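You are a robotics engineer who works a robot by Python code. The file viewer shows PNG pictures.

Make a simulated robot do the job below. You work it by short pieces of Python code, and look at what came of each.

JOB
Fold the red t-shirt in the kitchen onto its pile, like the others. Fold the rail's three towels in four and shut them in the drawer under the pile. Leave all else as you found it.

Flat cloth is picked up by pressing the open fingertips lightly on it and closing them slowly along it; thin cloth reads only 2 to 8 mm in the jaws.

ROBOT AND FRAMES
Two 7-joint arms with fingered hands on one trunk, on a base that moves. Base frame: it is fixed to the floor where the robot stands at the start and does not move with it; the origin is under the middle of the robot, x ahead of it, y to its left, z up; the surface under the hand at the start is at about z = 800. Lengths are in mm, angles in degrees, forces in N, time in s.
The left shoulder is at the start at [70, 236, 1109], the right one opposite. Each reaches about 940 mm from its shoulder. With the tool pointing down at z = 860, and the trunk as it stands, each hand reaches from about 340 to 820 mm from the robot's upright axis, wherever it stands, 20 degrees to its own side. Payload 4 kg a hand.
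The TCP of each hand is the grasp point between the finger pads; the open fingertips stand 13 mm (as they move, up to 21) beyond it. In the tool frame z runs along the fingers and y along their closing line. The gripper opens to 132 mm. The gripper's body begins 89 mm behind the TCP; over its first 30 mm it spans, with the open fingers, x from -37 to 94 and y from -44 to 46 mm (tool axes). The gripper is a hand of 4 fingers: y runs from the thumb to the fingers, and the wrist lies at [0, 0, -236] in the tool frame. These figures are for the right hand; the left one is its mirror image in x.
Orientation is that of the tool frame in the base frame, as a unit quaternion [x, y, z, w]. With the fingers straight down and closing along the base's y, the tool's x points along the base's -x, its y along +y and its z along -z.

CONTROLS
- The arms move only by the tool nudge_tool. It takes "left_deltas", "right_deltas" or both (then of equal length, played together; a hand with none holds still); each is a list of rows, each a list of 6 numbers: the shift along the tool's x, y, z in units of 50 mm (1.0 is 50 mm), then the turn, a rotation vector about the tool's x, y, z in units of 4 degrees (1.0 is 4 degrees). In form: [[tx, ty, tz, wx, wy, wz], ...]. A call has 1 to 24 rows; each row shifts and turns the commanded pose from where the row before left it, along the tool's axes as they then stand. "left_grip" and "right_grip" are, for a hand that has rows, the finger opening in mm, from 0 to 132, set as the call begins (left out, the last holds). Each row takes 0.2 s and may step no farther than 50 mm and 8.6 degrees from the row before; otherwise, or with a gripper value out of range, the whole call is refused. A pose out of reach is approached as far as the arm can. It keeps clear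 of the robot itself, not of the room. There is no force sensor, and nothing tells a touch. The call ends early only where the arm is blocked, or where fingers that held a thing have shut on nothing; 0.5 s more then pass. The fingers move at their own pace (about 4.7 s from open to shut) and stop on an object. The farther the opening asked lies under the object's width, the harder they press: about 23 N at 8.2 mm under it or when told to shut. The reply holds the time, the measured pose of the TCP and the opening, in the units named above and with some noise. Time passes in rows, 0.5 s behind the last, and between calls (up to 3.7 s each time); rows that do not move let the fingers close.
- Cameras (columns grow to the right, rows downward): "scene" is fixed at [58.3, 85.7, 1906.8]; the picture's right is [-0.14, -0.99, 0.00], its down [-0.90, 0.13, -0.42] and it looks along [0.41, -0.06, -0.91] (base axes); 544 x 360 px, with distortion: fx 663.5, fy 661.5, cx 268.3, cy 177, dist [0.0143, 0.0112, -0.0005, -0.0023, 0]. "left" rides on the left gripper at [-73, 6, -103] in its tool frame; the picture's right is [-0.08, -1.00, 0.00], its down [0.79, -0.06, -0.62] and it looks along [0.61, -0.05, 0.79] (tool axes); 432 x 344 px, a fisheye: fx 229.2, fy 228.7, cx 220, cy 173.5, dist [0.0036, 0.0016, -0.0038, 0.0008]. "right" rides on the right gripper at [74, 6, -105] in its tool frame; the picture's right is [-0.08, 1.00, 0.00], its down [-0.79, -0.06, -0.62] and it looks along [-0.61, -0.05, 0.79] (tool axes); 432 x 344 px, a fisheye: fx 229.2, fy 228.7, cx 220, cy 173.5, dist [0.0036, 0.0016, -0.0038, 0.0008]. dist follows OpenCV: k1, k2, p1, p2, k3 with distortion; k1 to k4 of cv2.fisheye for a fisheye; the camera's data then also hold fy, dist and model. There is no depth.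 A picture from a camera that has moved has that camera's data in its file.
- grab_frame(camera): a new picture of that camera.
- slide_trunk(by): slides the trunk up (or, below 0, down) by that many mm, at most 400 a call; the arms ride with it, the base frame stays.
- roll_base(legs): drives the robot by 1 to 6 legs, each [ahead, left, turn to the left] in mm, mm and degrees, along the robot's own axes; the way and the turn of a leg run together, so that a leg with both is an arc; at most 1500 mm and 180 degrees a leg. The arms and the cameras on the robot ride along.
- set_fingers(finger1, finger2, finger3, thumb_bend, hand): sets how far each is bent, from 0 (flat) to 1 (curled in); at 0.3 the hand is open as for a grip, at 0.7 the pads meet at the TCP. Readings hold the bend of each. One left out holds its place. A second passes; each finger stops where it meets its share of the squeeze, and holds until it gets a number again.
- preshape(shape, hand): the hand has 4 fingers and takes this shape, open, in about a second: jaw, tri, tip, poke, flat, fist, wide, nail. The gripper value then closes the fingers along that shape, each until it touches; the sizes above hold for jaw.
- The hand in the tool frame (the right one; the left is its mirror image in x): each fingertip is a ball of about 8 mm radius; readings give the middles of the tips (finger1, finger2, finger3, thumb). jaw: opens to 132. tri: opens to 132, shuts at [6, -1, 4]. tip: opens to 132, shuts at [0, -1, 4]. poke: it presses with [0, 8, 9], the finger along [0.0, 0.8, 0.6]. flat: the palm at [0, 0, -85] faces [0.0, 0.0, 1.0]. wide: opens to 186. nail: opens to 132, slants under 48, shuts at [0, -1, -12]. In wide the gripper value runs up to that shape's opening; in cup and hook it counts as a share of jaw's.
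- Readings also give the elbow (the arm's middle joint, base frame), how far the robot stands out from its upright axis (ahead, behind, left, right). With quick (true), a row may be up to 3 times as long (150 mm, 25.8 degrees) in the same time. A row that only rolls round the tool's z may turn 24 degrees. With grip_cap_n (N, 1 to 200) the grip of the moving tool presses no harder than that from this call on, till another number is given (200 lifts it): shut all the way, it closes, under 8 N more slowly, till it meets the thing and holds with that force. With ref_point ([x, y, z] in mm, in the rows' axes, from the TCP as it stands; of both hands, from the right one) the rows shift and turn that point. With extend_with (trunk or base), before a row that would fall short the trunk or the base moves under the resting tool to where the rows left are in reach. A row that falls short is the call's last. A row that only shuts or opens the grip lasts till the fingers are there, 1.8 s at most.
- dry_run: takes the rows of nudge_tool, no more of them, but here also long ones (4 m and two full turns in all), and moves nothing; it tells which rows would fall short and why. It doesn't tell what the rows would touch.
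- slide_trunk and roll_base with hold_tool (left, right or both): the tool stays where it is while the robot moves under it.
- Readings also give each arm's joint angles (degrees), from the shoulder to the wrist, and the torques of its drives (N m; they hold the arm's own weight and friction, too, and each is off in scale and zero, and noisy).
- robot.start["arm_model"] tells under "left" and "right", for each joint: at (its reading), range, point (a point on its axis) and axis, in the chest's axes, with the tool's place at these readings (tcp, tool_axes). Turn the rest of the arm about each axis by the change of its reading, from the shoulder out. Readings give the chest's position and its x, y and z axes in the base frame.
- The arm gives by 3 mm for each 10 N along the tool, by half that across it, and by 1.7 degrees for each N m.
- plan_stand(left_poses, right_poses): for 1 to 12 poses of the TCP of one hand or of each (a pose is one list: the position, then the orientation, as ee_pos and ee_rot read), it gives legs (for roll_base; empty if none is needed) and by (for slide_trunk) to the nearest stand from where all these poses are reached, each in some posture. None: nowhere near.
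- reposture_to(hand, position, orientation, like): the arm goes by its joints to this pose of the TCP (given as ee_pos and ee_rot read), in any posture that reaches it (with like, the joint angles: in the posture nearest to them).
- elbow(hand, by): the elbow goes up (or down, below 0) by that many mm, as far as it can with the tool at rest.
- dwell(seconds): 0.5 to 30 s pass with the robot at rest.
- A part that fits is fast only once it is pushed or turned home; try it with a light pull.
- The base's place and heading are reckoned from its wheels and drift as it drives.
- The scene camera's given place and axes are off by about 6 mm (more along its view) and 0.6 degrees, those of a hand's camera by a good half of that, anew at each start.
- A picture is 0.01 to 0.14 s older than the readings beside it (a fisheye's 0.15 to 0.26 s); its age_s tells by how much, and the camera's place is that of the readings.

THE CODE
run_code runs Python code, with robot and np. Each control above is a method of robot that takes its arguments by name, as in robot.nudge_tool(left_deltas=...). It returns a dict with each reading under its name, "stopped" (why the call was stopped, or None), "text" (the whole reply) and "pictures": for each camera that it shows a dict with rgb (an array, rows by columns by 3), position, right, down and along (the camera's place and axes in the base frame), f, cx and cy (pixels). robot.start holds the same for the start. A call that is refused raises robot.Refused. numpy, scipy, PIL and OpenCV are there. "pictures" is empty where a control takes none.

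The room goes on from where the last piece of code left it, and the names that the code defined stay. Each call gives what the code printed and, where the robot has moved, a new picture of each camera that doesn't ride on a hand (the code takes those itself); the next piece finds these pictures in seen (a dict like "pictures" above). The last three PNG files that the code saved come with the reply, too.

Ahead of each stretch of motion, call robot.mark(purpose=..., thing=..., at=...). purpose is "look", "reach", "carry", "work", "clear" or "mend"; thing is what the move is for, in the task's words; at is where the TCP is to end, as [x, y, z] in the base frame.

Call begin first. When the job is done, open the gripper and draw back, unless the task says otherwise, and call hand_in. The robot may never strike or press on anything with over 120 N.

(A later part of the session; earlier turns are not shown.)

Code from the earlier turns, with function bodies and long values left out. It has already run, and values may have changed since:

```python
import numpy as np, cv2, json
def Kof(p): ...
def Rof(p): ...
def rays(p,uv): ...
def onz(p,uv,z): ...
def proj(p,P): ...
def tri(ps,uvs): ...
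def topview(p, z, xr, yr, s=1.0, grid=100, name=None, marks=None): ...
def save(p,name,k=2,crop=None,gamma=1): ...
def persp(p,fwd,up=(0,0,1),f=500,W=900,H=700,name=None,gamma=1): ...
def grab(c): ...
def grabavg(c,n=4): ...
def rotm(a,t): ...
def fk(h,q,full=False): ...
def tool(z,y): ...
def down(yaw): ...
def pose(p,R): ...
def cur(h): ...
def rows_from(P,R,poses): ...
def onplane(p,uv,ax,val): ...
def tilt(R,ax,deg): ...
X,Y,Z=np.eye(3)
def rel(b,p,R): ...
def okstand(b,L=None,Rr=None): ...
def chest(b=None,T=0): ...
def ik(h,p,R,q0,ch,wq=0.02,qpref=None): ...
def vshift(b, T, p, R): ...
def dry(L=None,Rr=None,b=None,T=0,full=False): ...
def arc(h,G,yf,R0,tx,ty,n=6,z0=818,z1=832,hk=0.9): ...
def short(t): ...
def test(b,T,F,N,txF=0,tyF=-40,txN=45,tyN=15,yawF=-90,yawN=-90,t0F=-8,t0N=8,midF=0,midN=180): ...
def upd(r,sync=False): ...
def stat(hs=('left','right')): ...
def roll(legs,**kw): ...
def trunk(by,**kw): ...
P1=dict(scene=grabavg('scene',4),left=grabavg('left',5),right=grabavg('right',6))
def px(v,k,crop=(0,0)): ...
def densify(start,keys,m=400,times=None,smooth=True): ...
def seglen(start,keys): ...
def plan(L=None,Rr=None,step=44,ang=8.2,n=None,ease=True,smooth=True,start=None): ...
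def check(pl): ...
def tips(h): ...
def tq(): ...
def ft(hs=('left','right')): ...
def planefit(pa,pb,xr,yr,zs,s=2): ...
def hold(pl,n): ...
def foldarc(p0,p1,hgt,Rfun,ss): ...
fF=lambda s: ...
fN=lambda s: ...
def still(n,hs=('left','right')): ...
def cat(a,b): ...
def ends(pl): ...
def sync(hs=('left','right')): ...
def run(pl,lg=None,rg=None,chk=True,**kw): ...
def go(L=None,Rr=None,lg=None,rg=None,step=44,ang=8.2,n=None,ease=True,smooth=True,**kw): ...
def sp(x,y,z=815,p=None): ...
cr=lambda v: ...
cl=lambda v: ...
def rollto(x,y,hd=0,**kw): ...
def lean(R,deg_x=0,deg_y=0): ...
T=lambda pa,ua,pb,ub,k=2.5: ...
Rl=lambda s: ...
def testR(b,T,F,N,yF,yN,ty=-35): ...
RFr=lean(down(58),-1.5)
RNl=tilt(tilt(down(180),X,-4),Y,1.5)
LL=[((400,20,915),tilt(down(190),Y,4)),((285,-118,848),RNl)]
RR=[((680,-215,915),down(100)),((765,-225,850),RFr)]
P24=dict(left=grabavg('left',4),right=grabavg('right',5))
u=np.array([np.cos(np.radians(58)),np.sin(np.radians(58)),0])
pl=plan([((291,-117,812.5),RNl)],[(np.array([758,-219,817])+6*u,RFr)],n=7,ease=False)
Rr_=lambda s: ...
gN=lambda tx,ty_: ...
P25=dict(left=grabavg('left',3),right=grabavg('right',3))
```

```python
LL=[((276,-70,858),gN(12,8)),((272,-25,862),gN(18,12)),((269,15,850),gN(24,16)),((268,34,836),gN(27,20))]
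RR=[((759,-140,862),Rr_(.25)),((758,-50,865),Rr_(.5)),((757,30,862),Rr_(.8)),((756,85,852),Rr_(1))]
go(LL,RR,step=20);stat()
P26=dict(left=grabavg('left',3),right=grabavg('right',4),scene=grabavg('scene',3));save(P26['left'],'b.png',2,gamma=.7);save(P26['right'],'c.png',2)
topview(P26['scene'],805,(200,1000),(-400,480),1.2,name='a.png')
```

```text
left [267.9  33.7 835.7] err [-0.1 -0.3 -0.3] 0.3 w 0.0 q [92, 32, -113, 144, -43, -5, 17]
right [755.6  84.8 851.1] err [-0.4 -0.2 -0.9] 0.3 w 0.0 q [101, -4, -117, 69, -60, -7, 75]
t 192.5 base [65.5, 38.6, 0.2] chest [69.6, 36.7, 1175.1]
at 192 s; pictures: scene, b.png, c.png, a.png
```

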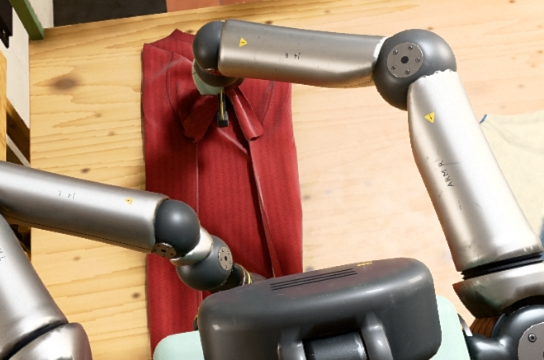

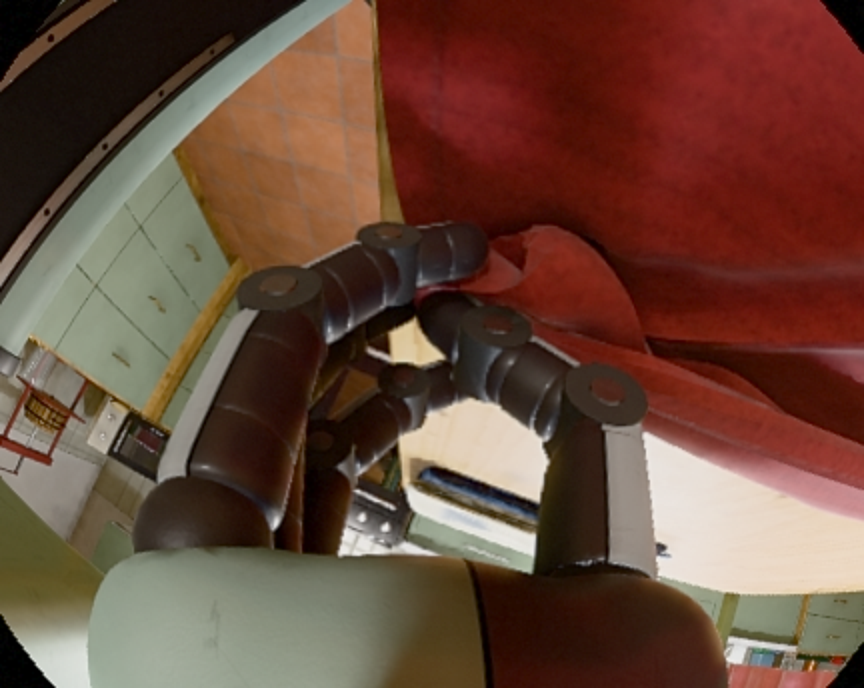

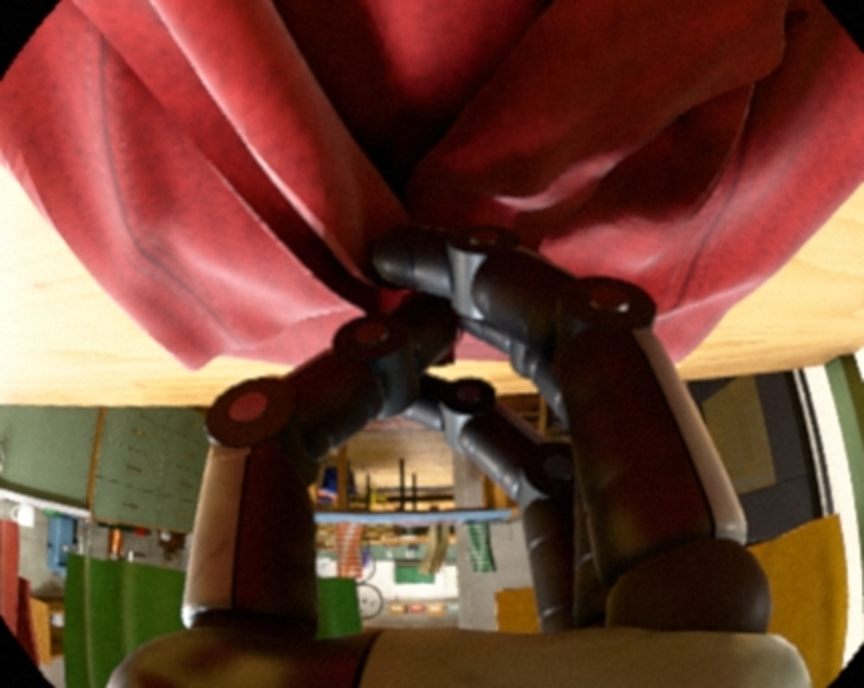

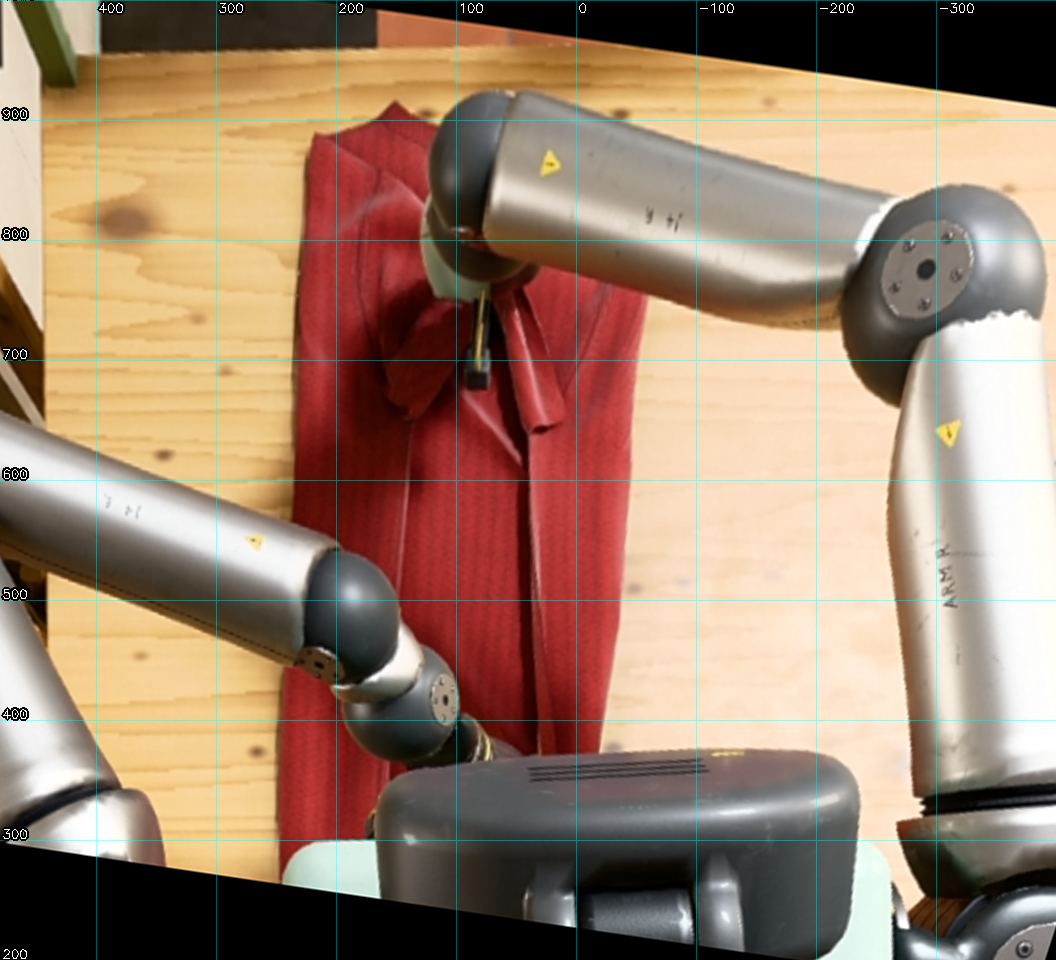

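```python
go([((266,31,825),gN(27,20))],[((755,108,838),tilt(down(90),Y,-26))],step=8)
robot.mark(purpose='clear',thing='red t-shirt, right side',at=[600,-100,950])
run(still(1),lg=40,rg=44)
LL=[((285,48,852),gN(24,24)),((380,170,900),gN(8,15)),((400,300,930),down(200))]
RR=[((738,118,880),tilt(down(90),Y,-26)),((600,0,940),down(100)),((450,-120,930),down(140))]
go(LL,RR,step=40);stat()
P27=dict(left=grabavg('left',4),right=grabavg('right',4),scene=grabavg('scene',4));save(P27['left'],'b.png',2,gamma=.7);save(P27['right'],'c.png',2)
topview(P27['scene'],805,(200,1000),(-400,480),1.2,name='a.png')
```

```text
NOT RUN 13 ['left hand would fall short: row 12, 13 (row 12: joint 4, 5 at its end (1 is at the shoulder); short by 10.0 mm and 2.0 degrees; the last pose is in reach with the trunk moved by 50.0 mm; with extend_with the robot looks for a place from which the rows are in reach)']
Traceback (most recent call last):
  File "code69", line 7, in <module>
    go(LL,RR,step=40);stat()
    ~~^^^^^^^^^^^^^^^
  File "code33", line 22, in go
    return run(plan(L,Rr,step,ang,n,ease,smooth),lg,rg,**kw)
  File "code33", line 7, in run
    if t!=['every row is in reach']: print('NOT RUN',N,t); raise RuntimeError('dry run fails')
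                                                           ^^^^^^^^^^^^^^^^^^^^^^^^^^^^^^^^^^^
RuntimeError: dry run fails
at 195 s; pictures: scene
```

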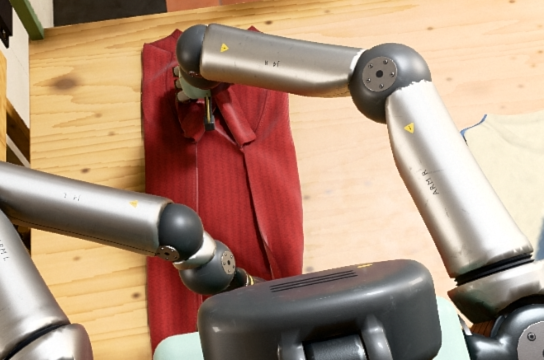

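```python
LL=[((285,48,852),gN(24,24)),((400,130,900),gN(8,15)),((470,150,920),down(180))]
RR=[((738,118,880),tilt(down(90),Y,-26)),((620,0,935),down(125)),((500,-80,920),down(180))]
go(LL,RR,step=40,lg=52,rg=52);stat()
def floor(p,uvs,k,z=0): return onz(p,[px(v,k) for v in uvs],z).round()
print('rear cabinets',floor(P1['left'],[(345,615),(600,632),(870,620),(975,600),(1030,560)],2.5).tolist())
print('right side',floor(P25['left'],[(150,432),(60,260),(10,160)],2).tolist())
print('base corner',onz(P25['left'],[px(v,2) for v in [(302,108),(265,105),(213,48)]],250).round().tolist())
robot.mark(purpose='reach',thing='red t-shirt, hem corners',at=[255,215,825])
rollto(-250,112,0);stat()
P27=dict(left=grabavg('left',4),right=grabavg('right',4),scene=grabavg('scene',4));save(P27['left'],'b.png',2,gamma=.7);save(P27['right'],'c.png',2)
topview(P27['scene'],805,(200,1000),(-400,480),1.2,name='a.png')
```

```text
left [469.6 149.7 919.5] err [-0.4 -0.3 -0.5] 0.3 w 52.0 q [119, 30, -112, 128, -69, 16, 6]
right [499.7 -80.5 919.8] err [-0.3 -0.5 -0.2] 0.4 w 51.2 q [121, 29, -117, 123, -66, 17, 1]
t 198.9 base [65.5, 38.6, 0.2] chest [69.2, 35.9, 1177.0]
rear cabinets [[-1148.0, 996.0, 0.0], [-1156.0, 39.0, 0.0], [-1148.0, -1138.0, 0.0], [-1082.0, -1750.0, 0.0], [-814.0, -1936.0, 0.0]]
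right side [[-1075.0, -1747.0, -0.0], [-1046.0, -736.0, 0.0], [-1117.0, -341.0, 0.0]]
base corner [[26.0, -216.0, 250.0], [-37.0, -210.0, 250.0], [-121.0, -106.0, 250.0]]
left [157.7 222.3 919.6] err [0. 0. 0.] 0.0 w 52.0 q [119, 30, -112, 128, -69, 16, 6]
right [185.8  -7.9 919.8] err [0. 0. 0.] 0.0 w 51.2 q [121, 29, -117, 122, -66, 17, 1]
t 201.7 base [-250.6, 111.3, -0.4] chest [-244.0, 112.2, 1177.1]
at 202 s; pictures: scene, b.png, c.png, a.png
```

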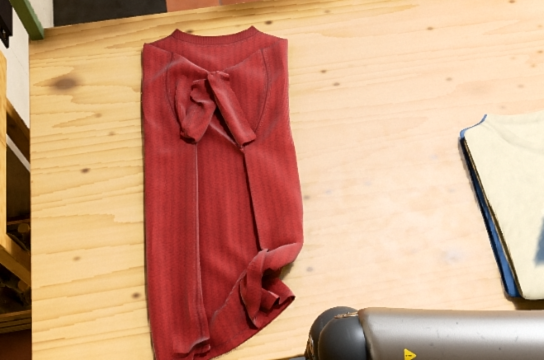

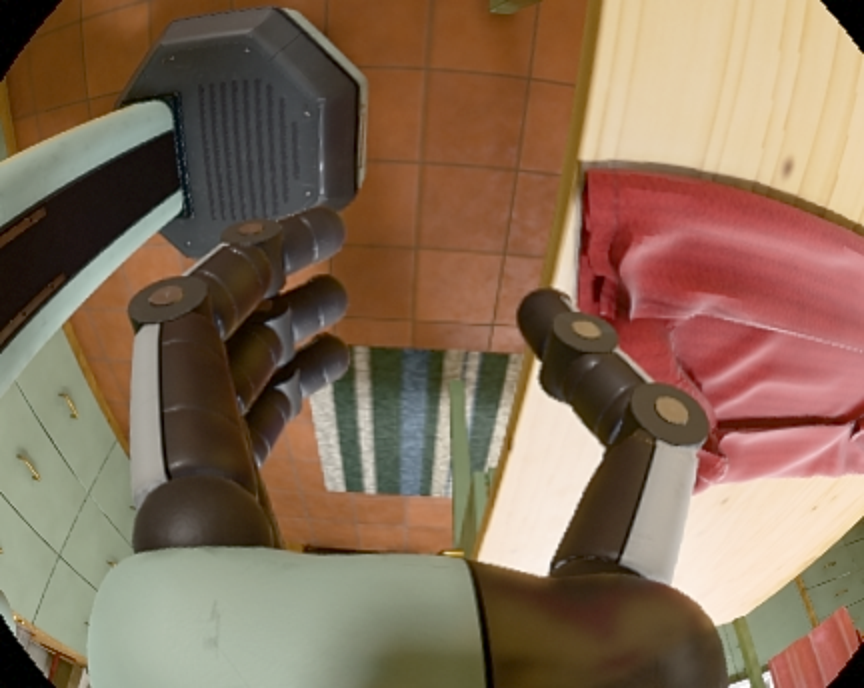

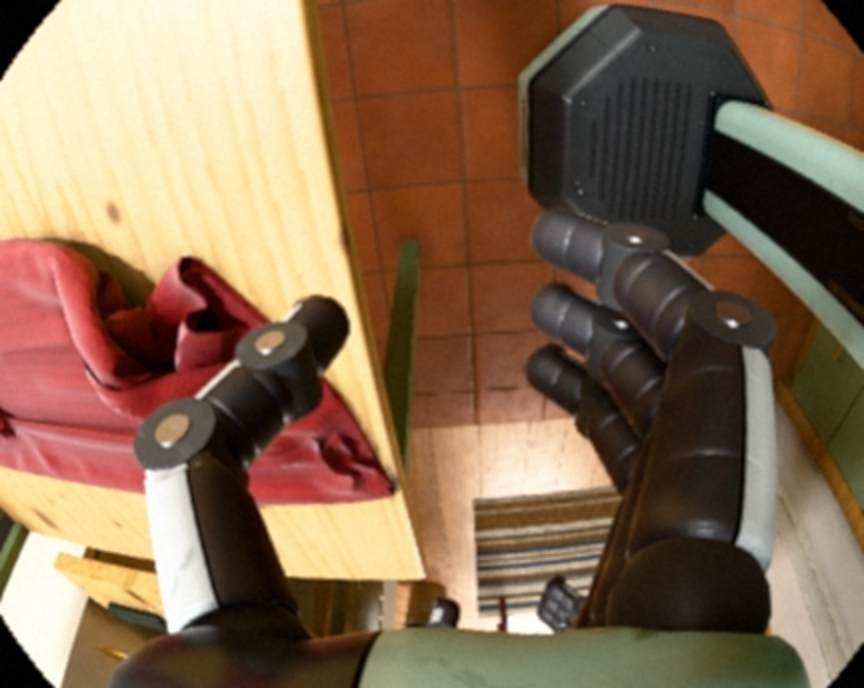

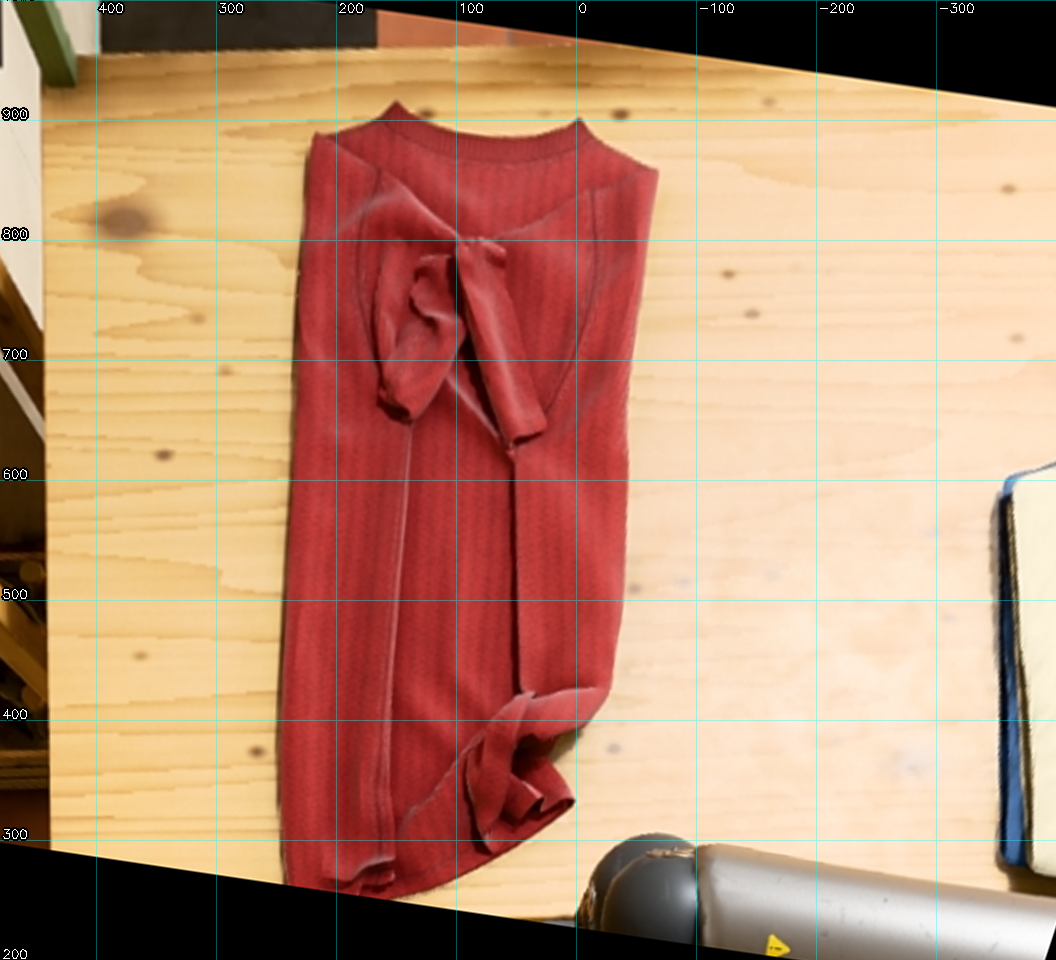

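```python
robot.mark(purpose='mend',thing='red t-shirt, pull the right hem corner straight',at=[322,30,820])
go(None,[((300,15,895),down(118))],rg=44);stat(('right',))
P28=dict(right=grabavg('right',6));save(P28['right'],'c.png',2.5)
topview(P28['right'],812,(230,480),(-80,170),3.5,name='a.png',grid=20,marks=tips('right'))
topview(P27['scene'],810,(230,480),(-80,170),3.5,name='b.png',grid=20)
```

```text
right [299.5  16.2 894.9] err [-0.5  1.2 -0.1] 0.3 w 44.7 q [111, 19, -115, 94, -71, 18, 45]
t 204.3 base [-250.6, 111.3, -0.4] chest [-243.6, 112.5, 1176.9]
at 204 s; pictures: scene, c.png, a.png, b.png
```

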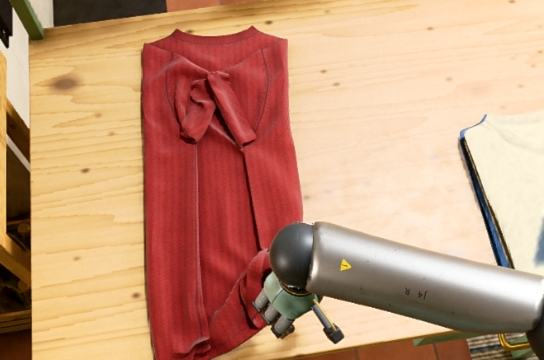

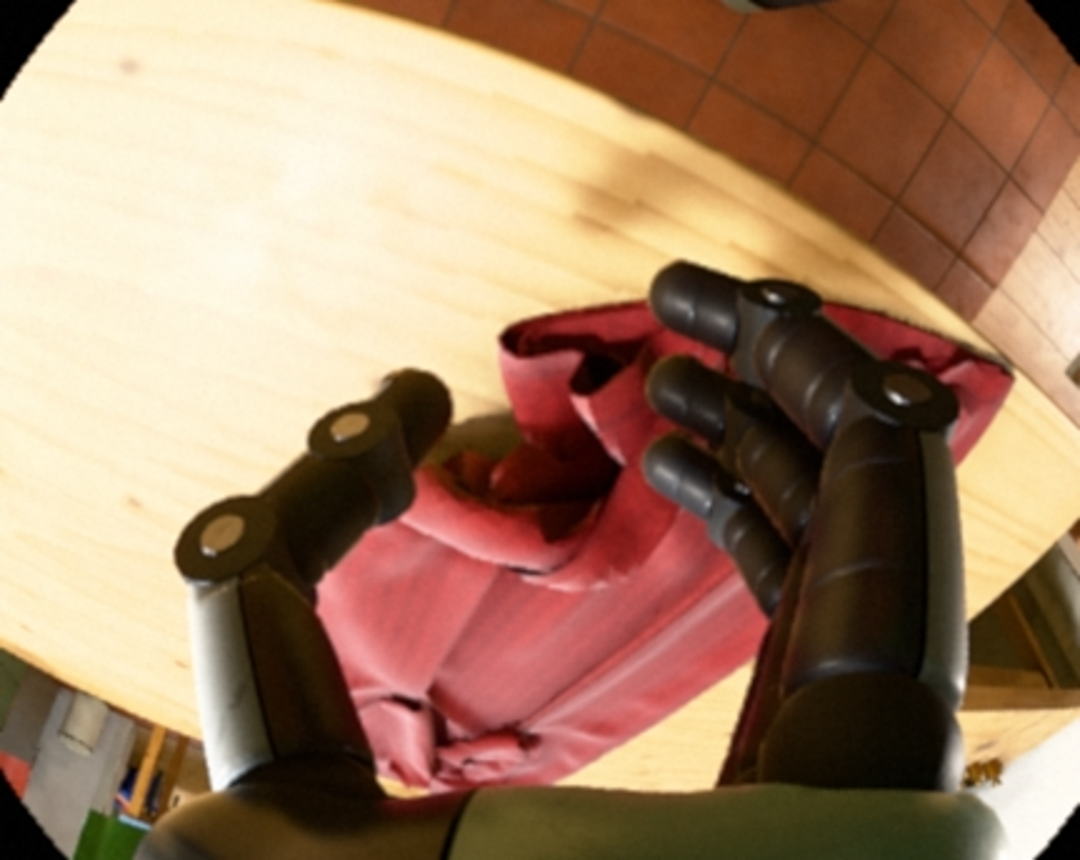

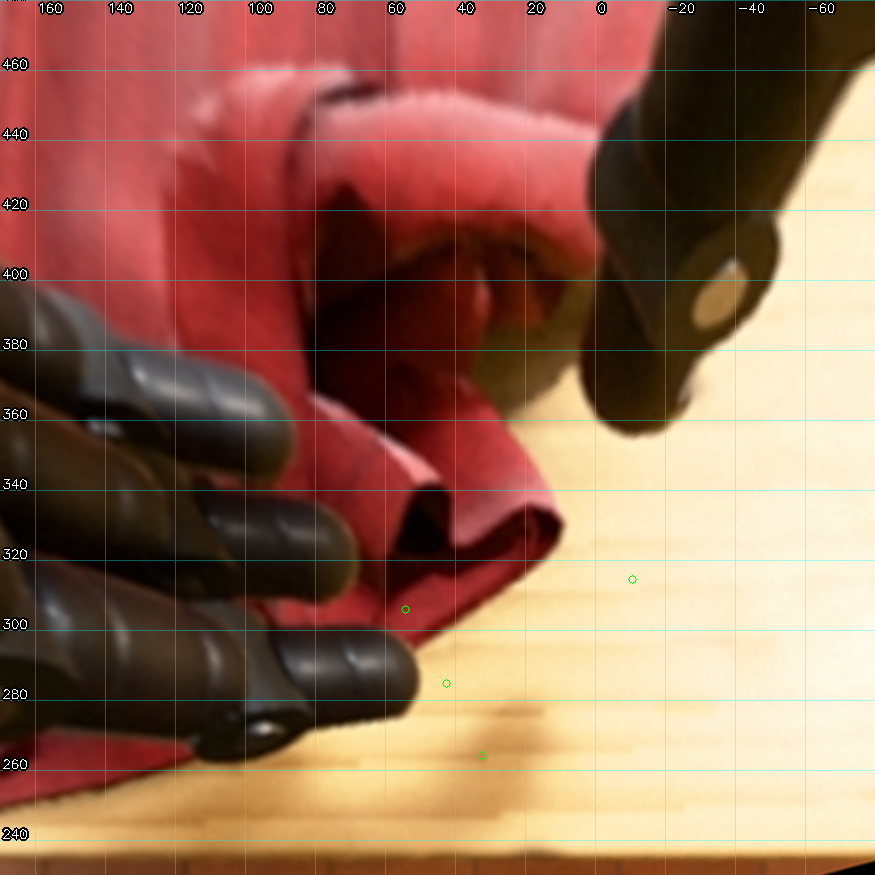

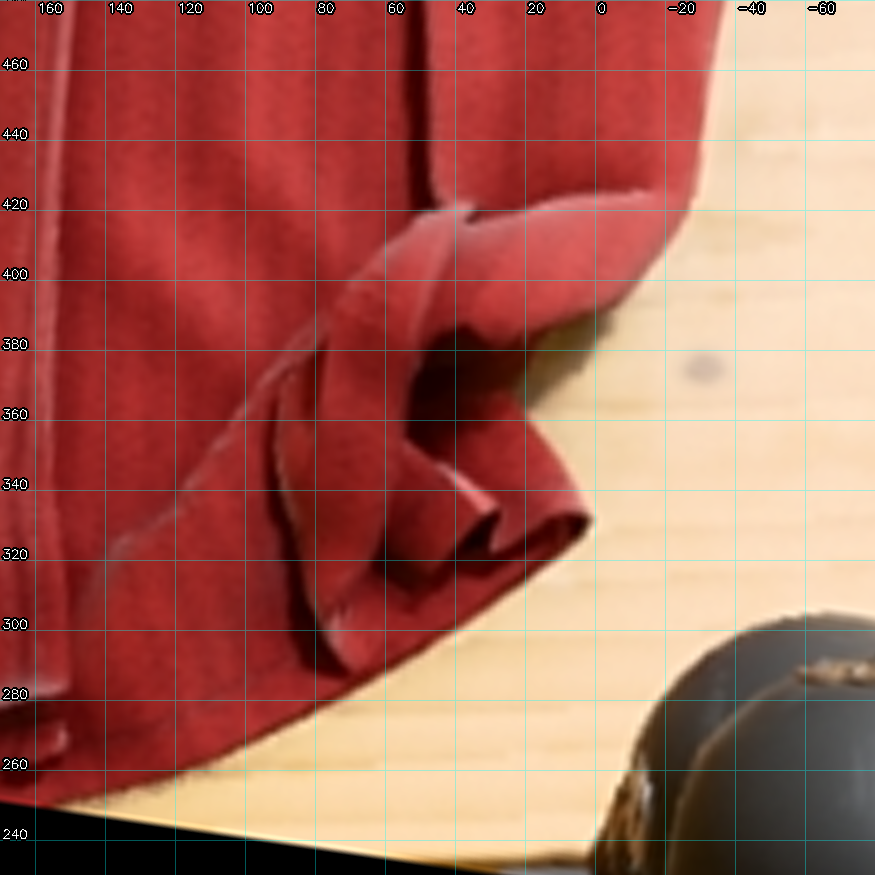

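```python
Rc=lean(down(122),-1.5);Rl_=lean(down(180),-1.5)
go([((250,212,905),Rl_),((328,205,850),Rl_),((328,205,822),Rl_)],[((318,32,875),Rc),((327,43,850),Rc),((327,43,826),Rc)],lg=44,rg=40,step=30)
go([((328,205,812),Rl_)],[((327,43,816),Rc)],step=8);stat();ft()
```

```text
left [328.  206.4 814.8] err [0.  1.4 2.8] 0.0 w 44.2 q [104, 14, -123, 84, -62, 18, -20]
right [326.9  44.7 819.8] err [-0.1  1.7  3.8] 0.5 w 40.0 q [103, 13, -119, 83, -64, 16, 38]
t 208.0 base [-250.6, 111.3, -0.4] chest [-244.3, 112.5, 1177.3]
left tips z [811.0, 810.9, 809.7, 811.4] bend [0.57, 0.57, 0.56, 0.57] rel z [4.6, 4.7, 5.9, 2.6]
right tips z [815.3, 815.3, 815.6, 814.9] bend [0.58, 0.58, 0.59, 0.58] rel z [5.1, 5.3, 5.1, 4.1]
at 208 s; pictures: scene
```

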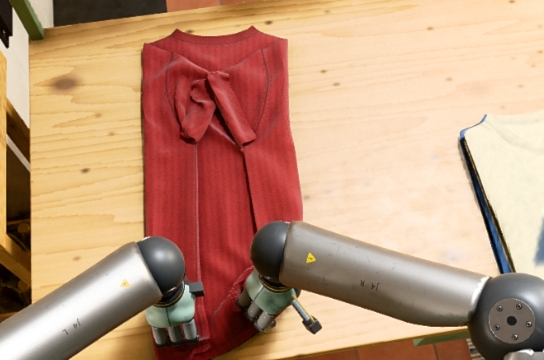

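```python
run(plan(None,[((327,43,817.5),Rc)],n=2),rg=0)
run(still(1,('right',)),rg=0);stat(('right',))
R9=down(92)
go([((322,205,812.5),Rl_),((283,206,812.5),Rl_)],[((300,36,832),down(112)),((212,24,826),R9)],step=14,ang=4);stat()
P29=dict(left=grabavg('left',4),right=grabavg('right',4),scene=grabavg('scene',4));save(P29['left'],'b.png',2,gamma=.7);save(P29['right'],'c.png',2)
topview(P29['scene'],805,(200,1000),(-400,480),1.2,name='a.png')
```

```text
right [326.8  44.6 821.2] err [-0.2  1.6  3.7] 0.4 w 0.0 q [103, 13, -119, 83, -64, 17, 38]
t 211.8 base [-250.6, 111.3, -0.4] chest [-244.5, 112.5, 1177.1]
left [283.5 206.7 814.8] err [0.5 0.7 2.3] 0.2 w 37.2 q [106, 18, -122, 95, -62, 14, -14]
right [211.9  25.1 826.5] err [-0.1  1.1  0.5] 0.5 w 0.0 q [102, 23, -112, 111, -70, 4, 84]
t 214.3 base [-250.6, 111.3, -0.4] chest [-243.7, 112.3, 1176.3]
at 215 s; pictures: scene, b.png, c.png, a.png
```

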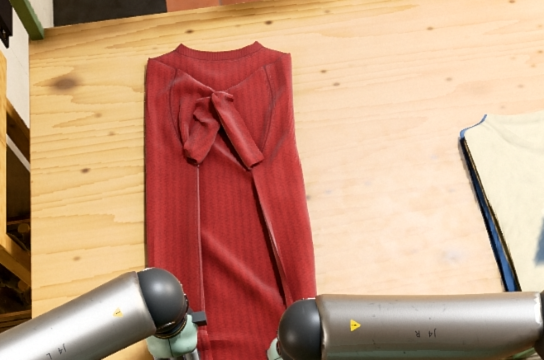

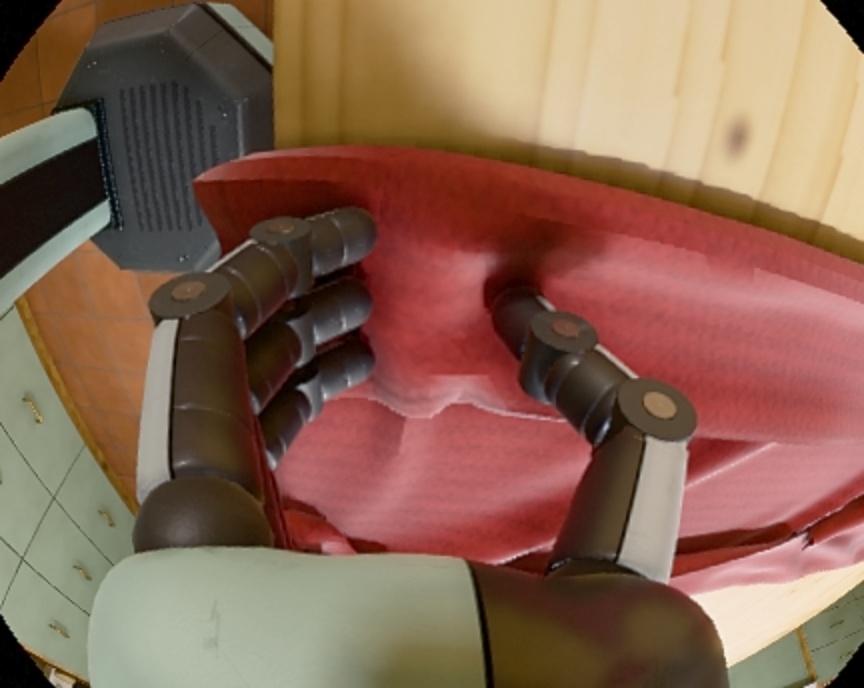

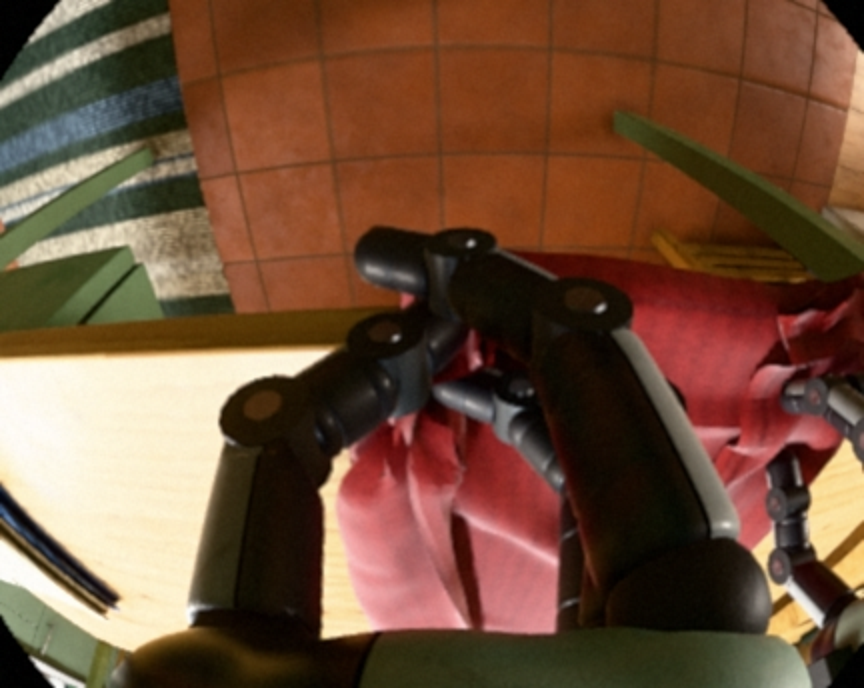

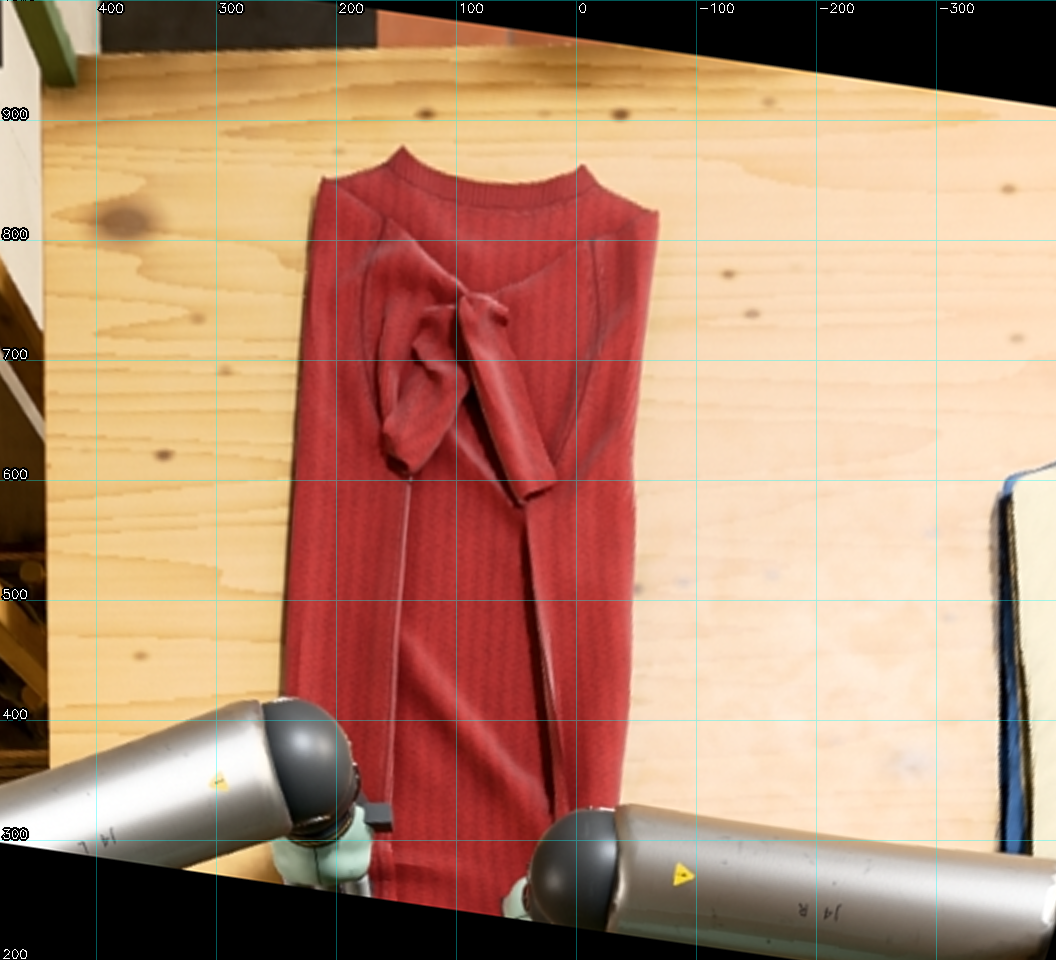

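```python
robot.mark(purpose='reach',thing='red t-shirt, overhanging hem',at=[222,210,797])
def pit(a,yaw=180): return tilt(down(yaw),Y,-a)   # a: degrees from straight down toward ahead
pa=plan([((283,206,850),Rl_)],[((212,24,818),R9)],n=5)
LL=[((262,208,875),pit(10)),((190,212,865),pit(35)),((150,212,822),pit(62))]
RR=[((205,22,865),pit(5,105)),((165,20,865),pit(30,150)),((150,18,822),pit(62))]
pb=plan(LL,RR,start=ends(pa))
run(cat(pa,pb),lg=60,rg=60);stat()
P30=dict(left=grabavg('left',4),right=grabavg('right',5),scene=grabavg('scene',3));save(P30['left'],'b.png',2.5,gamma=.7);save(P30['right'],'c.png',2.5,gamma=.8)
topview(P30['scene'],805,(150,700),(-200,400),1.6,name='a.png',grid=50)
```

```text
NOT RUN 20 ['left hand would fall short: row 16, 17, 18, 19, 20 (row 16: the arm would meet the other arm; short by 8.0 mm and 4.0 degrees; another posture of the arm reaches the last pose; with extend_with the robot looks for a place from which the rows are in reach)', "right hand would fall short: row 17, 18, 19, 20 (row 17: the arm would meet the robot's body; short by 5.0 mm and 4.0 degrees; another posture of the arm reaches the last pose; with extend_with the robot looks for a place from which the rows are in reach)"]
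Traceback (most recent call last):
  File "code74", line 8, in <module>
    run(cat(pa,pb),lg=60,rg=60);stat()
    ~~~^^^^^^^^^^^^^^^^^^^^^^^^
  File "code33", line 7, in run
    if t!=['every row is in reach']: print('NOT RUN',N,t); raise RuntimeError('dry run fails')
                                                           ^^^^^^^^^^^^^^^^^^^^^^^^^^^^^^^^^^^
RuntimeError: dry run fails
at 215 s; pictures: scene
```

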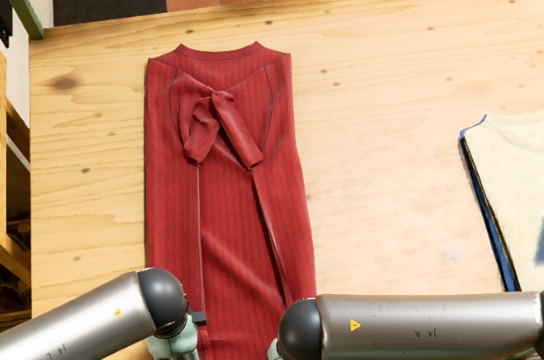

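```python
def hem(a,h,sp=12): return tilt(pit(a),Z,-sp if h=='left' else sp)
def seq(keys,yl,yr,sp=12): return [((x,yl,z),hem(a,'left',sp*np.sin(np.radians(a)))) for x,z,a in keys],[((x,yr,z),hem(a,'right',sp*np.sin(np.radians(a)))) for x,z,a in keys]
for bx in (-340,-400,-450):
  for T_ in (70,0):
    L_,R_=seq([(260,870,10),(150,822,60),(222,797,60),(150,900,45),(40,1000,30)],212,18)
    print(bx,T_,short(dry(L_,R_,(bx,110,0),T_,full=True)))
for bx in (-120,-80):
    L_,R_=seq([(300,1000,25),(430,930,15),(570,850,0),(570,850,-10)],195,0)
    print(bx,short(dry(L_,R_,(bx,100,0),70,full=True)))
```

```text
-340 70 ['l:3,5 joint 3 at its end (1 is at the  43.0/0.0', 'r:3,5 joint 3 at its end (1 is at the  29.0/0.0']
-340 0 ['l:2,5 joint 3, 5 at its end (1 is at t 4.0/2.0', 'r:2,5 joint 3, 5 at its end (1 is at t 3.0/1.0']
-400 70 ['l:2 joint 3 at its end (1 is at the  3.0/1.0']
-400 0 ['every row is in reach']
-450 70 ['every row is in reach']
-450 0 ['every row is in reach']
-120 ['l:4 joint 3 at its end (1 is at the  0.0/5.0', 'r:4 joint 3 at its end (1 is at the  1.0/5.0']
-80 ['l:1 joint 4, 5 at its end (1 is at t 31.0/3.0', 'r:1 joint 4, 5 at its end (1 is at t 30.0/16.0']
at 215 s; pictures: scene
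```

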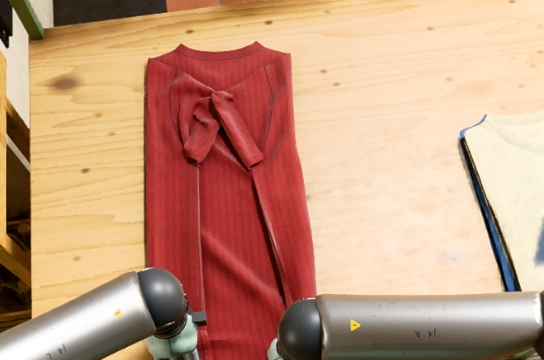

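```python
pa=plan([((283,206,835),Rl_)],[((212,24,820),R9)],n=4)
pb=plan([((295,208,880),pit(5))],[((245,22,885),pit(5,115))],start=ends(pa))
run(cat(pa,pb),lg=60,rg=60)
rollto(-450,110,0)
go([((150,212,822),hem(60,'left',10))],[((150,18,822),hem(60,'right',10))]);stat()
P30=dict(left=grabavg('left',4),right=grabavg('right',5),scene=grabavg('scene',3));save(P30['left'],'b.png',2.5,gamma=.7);save(P30['right'],'c.png',2.5,gamma=.8)
topview(P30['scene'],805,(150,700),(-200,400),1.6,name='a.png',grid=50)
```

```text
left [150.1 212.5 822. ] err [0.1 0.5 0. ] 0.1 w 60.1 q [100, 28, -143, 119, 2, -66, -51]
right [149.8  18.  822.8] err [-0.2  0.   0.8] 0.4 w 60.1 q [105, 20, -146, 119, -10, -66, -32]
t 222.1 base [-450.7, 111.4, -0.2] chest [-445.4, 110.8, 1175.8]
at 222 s; pictures: scene, b.png, c.png, a.png
```

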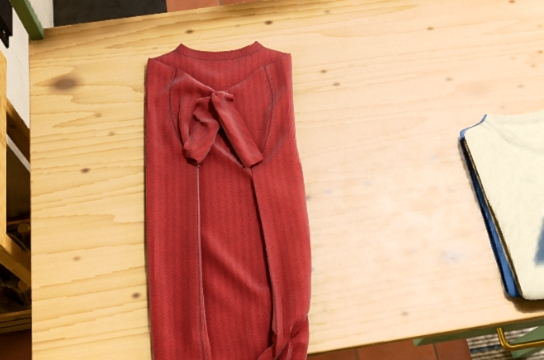

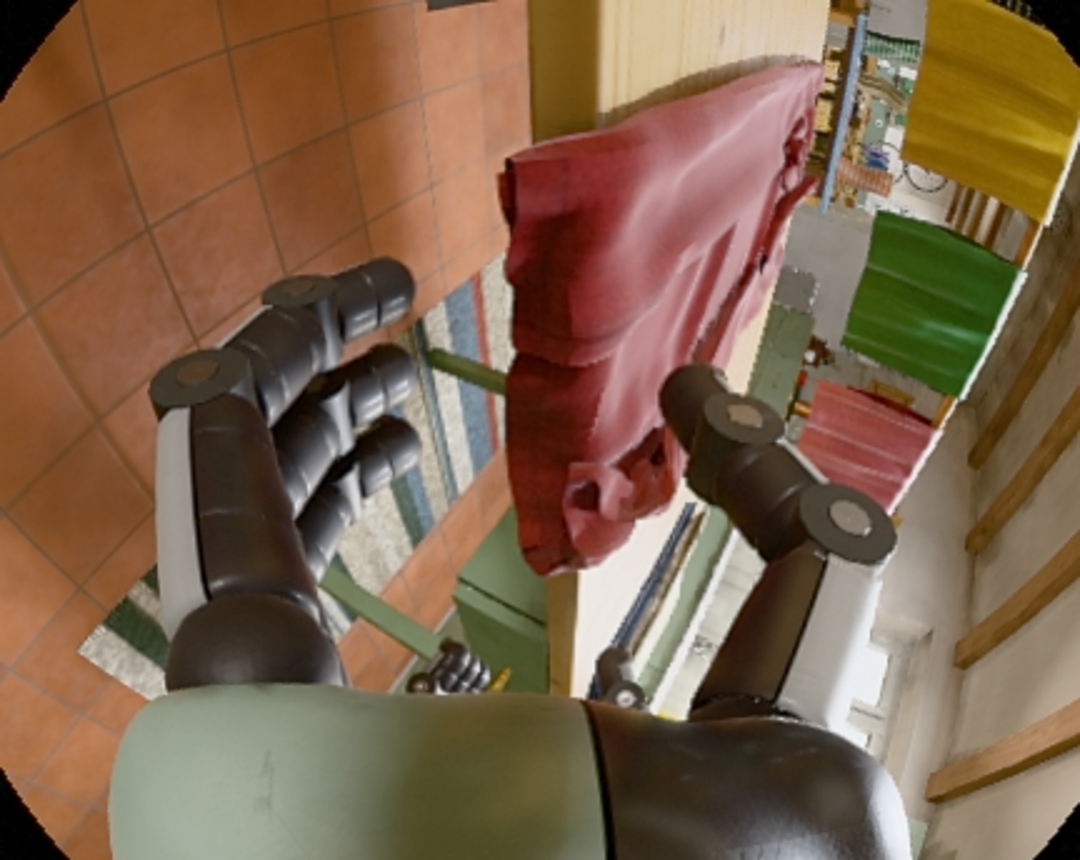

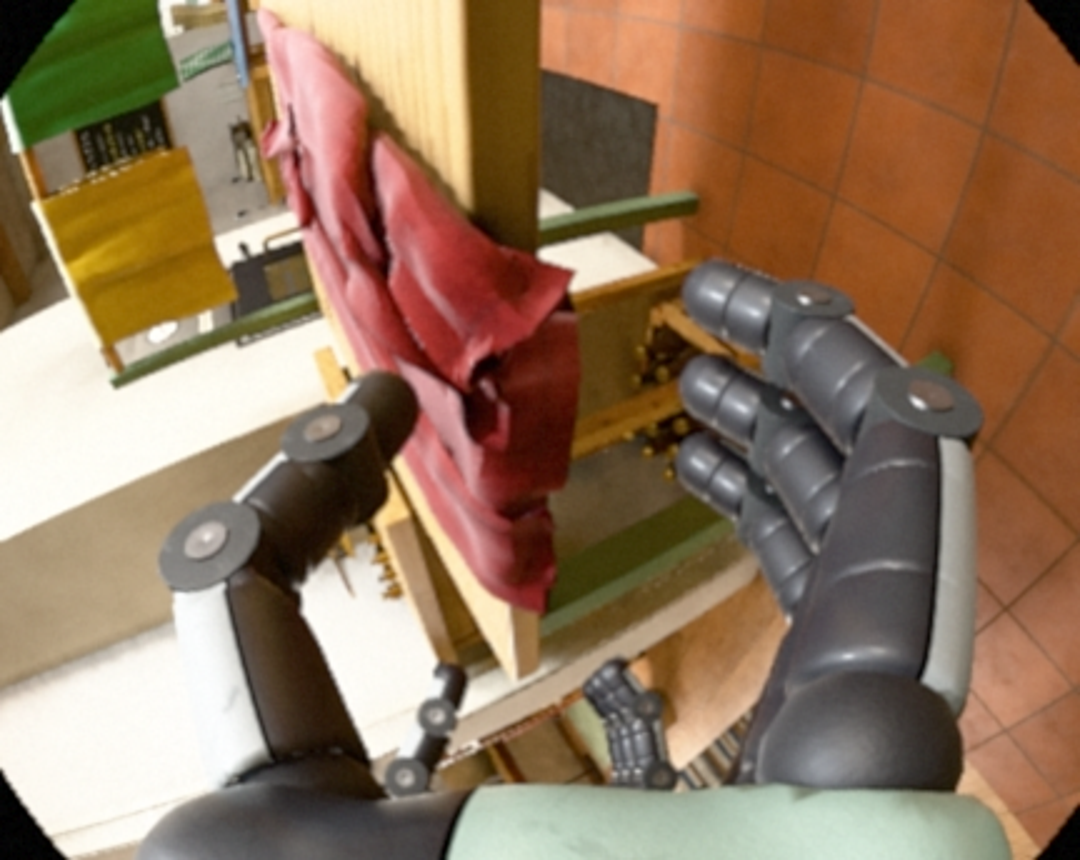

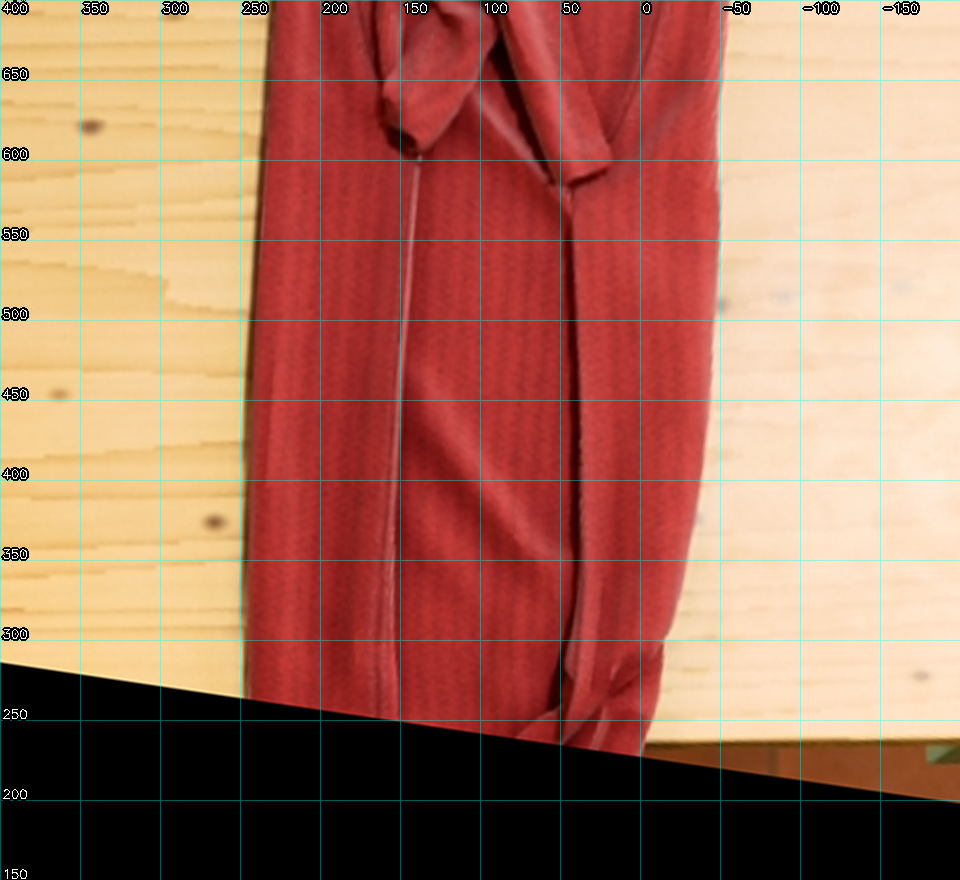

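```python
a,b_=P30['left'],P30['right']
print('L corner',T(a,(510,160),b_,(543,612)))
print('R corner',T(a,(540,573),b_,(573,271)))
print('flap L corner',T(a,(516,352),b_,(548,505)))
print('table edge L',onplane(a,[px(v,2.5) for v in [(598,20),(598,110)]],2,797),onplane(a,[px(v,2.5) for v in [(530,20)]],0,238))
print('table edge R',onplane(b_,[px(v,2.5) for v in [(468,20),(470,190)]],2,804),onplane(b_,[px(v,2.5) for v in [(540,100)]],0,238))
for n,u,v in [('yellow low L',(927,0),(236,298)),('yellow low R',(903,160),(186,147)),('yellow top R',(1045,222),(36,203)),('green low L',(877,211),(179,86)),('green top L',(1022,268),(22,150))]: print(n,T(a,u,b_,v))
print(onplane(a,[px(v,2.5) for v in [(903,160),(1045,222),(877,211),(1022,268),(842,345),(960,398),(815,383),(935,428),(893,512)]],0,930).tolist())
```

```text
L corner (array([199.5, 247.4, 788.8]), [5.8, 5.8])
R corner (array([203.2,  21.1, 783.1]), [0.2, 0.2])
flap L corner (array([215.7, 164.2, 776.3]), [6.2, 6.2])
table edge L [[221. 285. 797.]
 [222. 258. 797.]] [[238. 282. 765.]]
table edge R [[228. -57. 804.]
 [233.  -1. 804.]] [[238. -27. 776.]]
yellow low L (array([860. , 329.6, 926.3]), [11.2, 11.2])
yellow low R (array([916.8, 100.5, 940.4]), [7.0, 7.0])
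yellow top R (array([ 933.1,   92.7, 1177. ]), [10.3, 10.3])
green low L (array([915.1,  12.7, 927.1]), [9.8, 9.8])
green top L (array([ 931.4,   11. , 1170.3]), [9.3, 9.3])
[[930.0, 98.0, 934.0], [930.0, 95.0, 1165.0], [930.0, 8.0, 918.0], [930.0, 13.0, 1160.0], [930.0, -240.0, 934.0], [930.0, -248.0, 1167.0], [930.0, -336.0, 913.0], [930.0, -328.0, 1154.0], [930.0, -567.0, 1176.0]]
at 222 s; pictures: none, as the robot has not moved
```

```python
HL,HR=hem(84,'left',10),hem(84,'right',10)
go([((178,220,799),HL),((220,221,796),HL)],[((178,38,803),HR),((220,41,800),HR)],step=18,ang=7)
P31=dict(left=grabavg('left',3),right=grabavg('right',4));save(P31['left'],'b.png',2,gamma=.7);save(P31['right'],'c.png',2,gamma=.8);stat()
```

```text
left [219.7 221.5 795.7] err [-0.3  0.5 -0.3] 0.2 w 60.1 q [65, 29, -131, 90, 69, -47, -116]
right [220.1  40.8 800.6] err [ 0.1 -0.2  0.6] 0.1 w 60.1 q [62, 25, -125, 88, 68, -49, -120]
t 224.3 base [-450.7, 111.4, -0.2] chest [-445.5, 110.9, 1175.7]
at 225 s; pictures: scene, b.png, c.png
```

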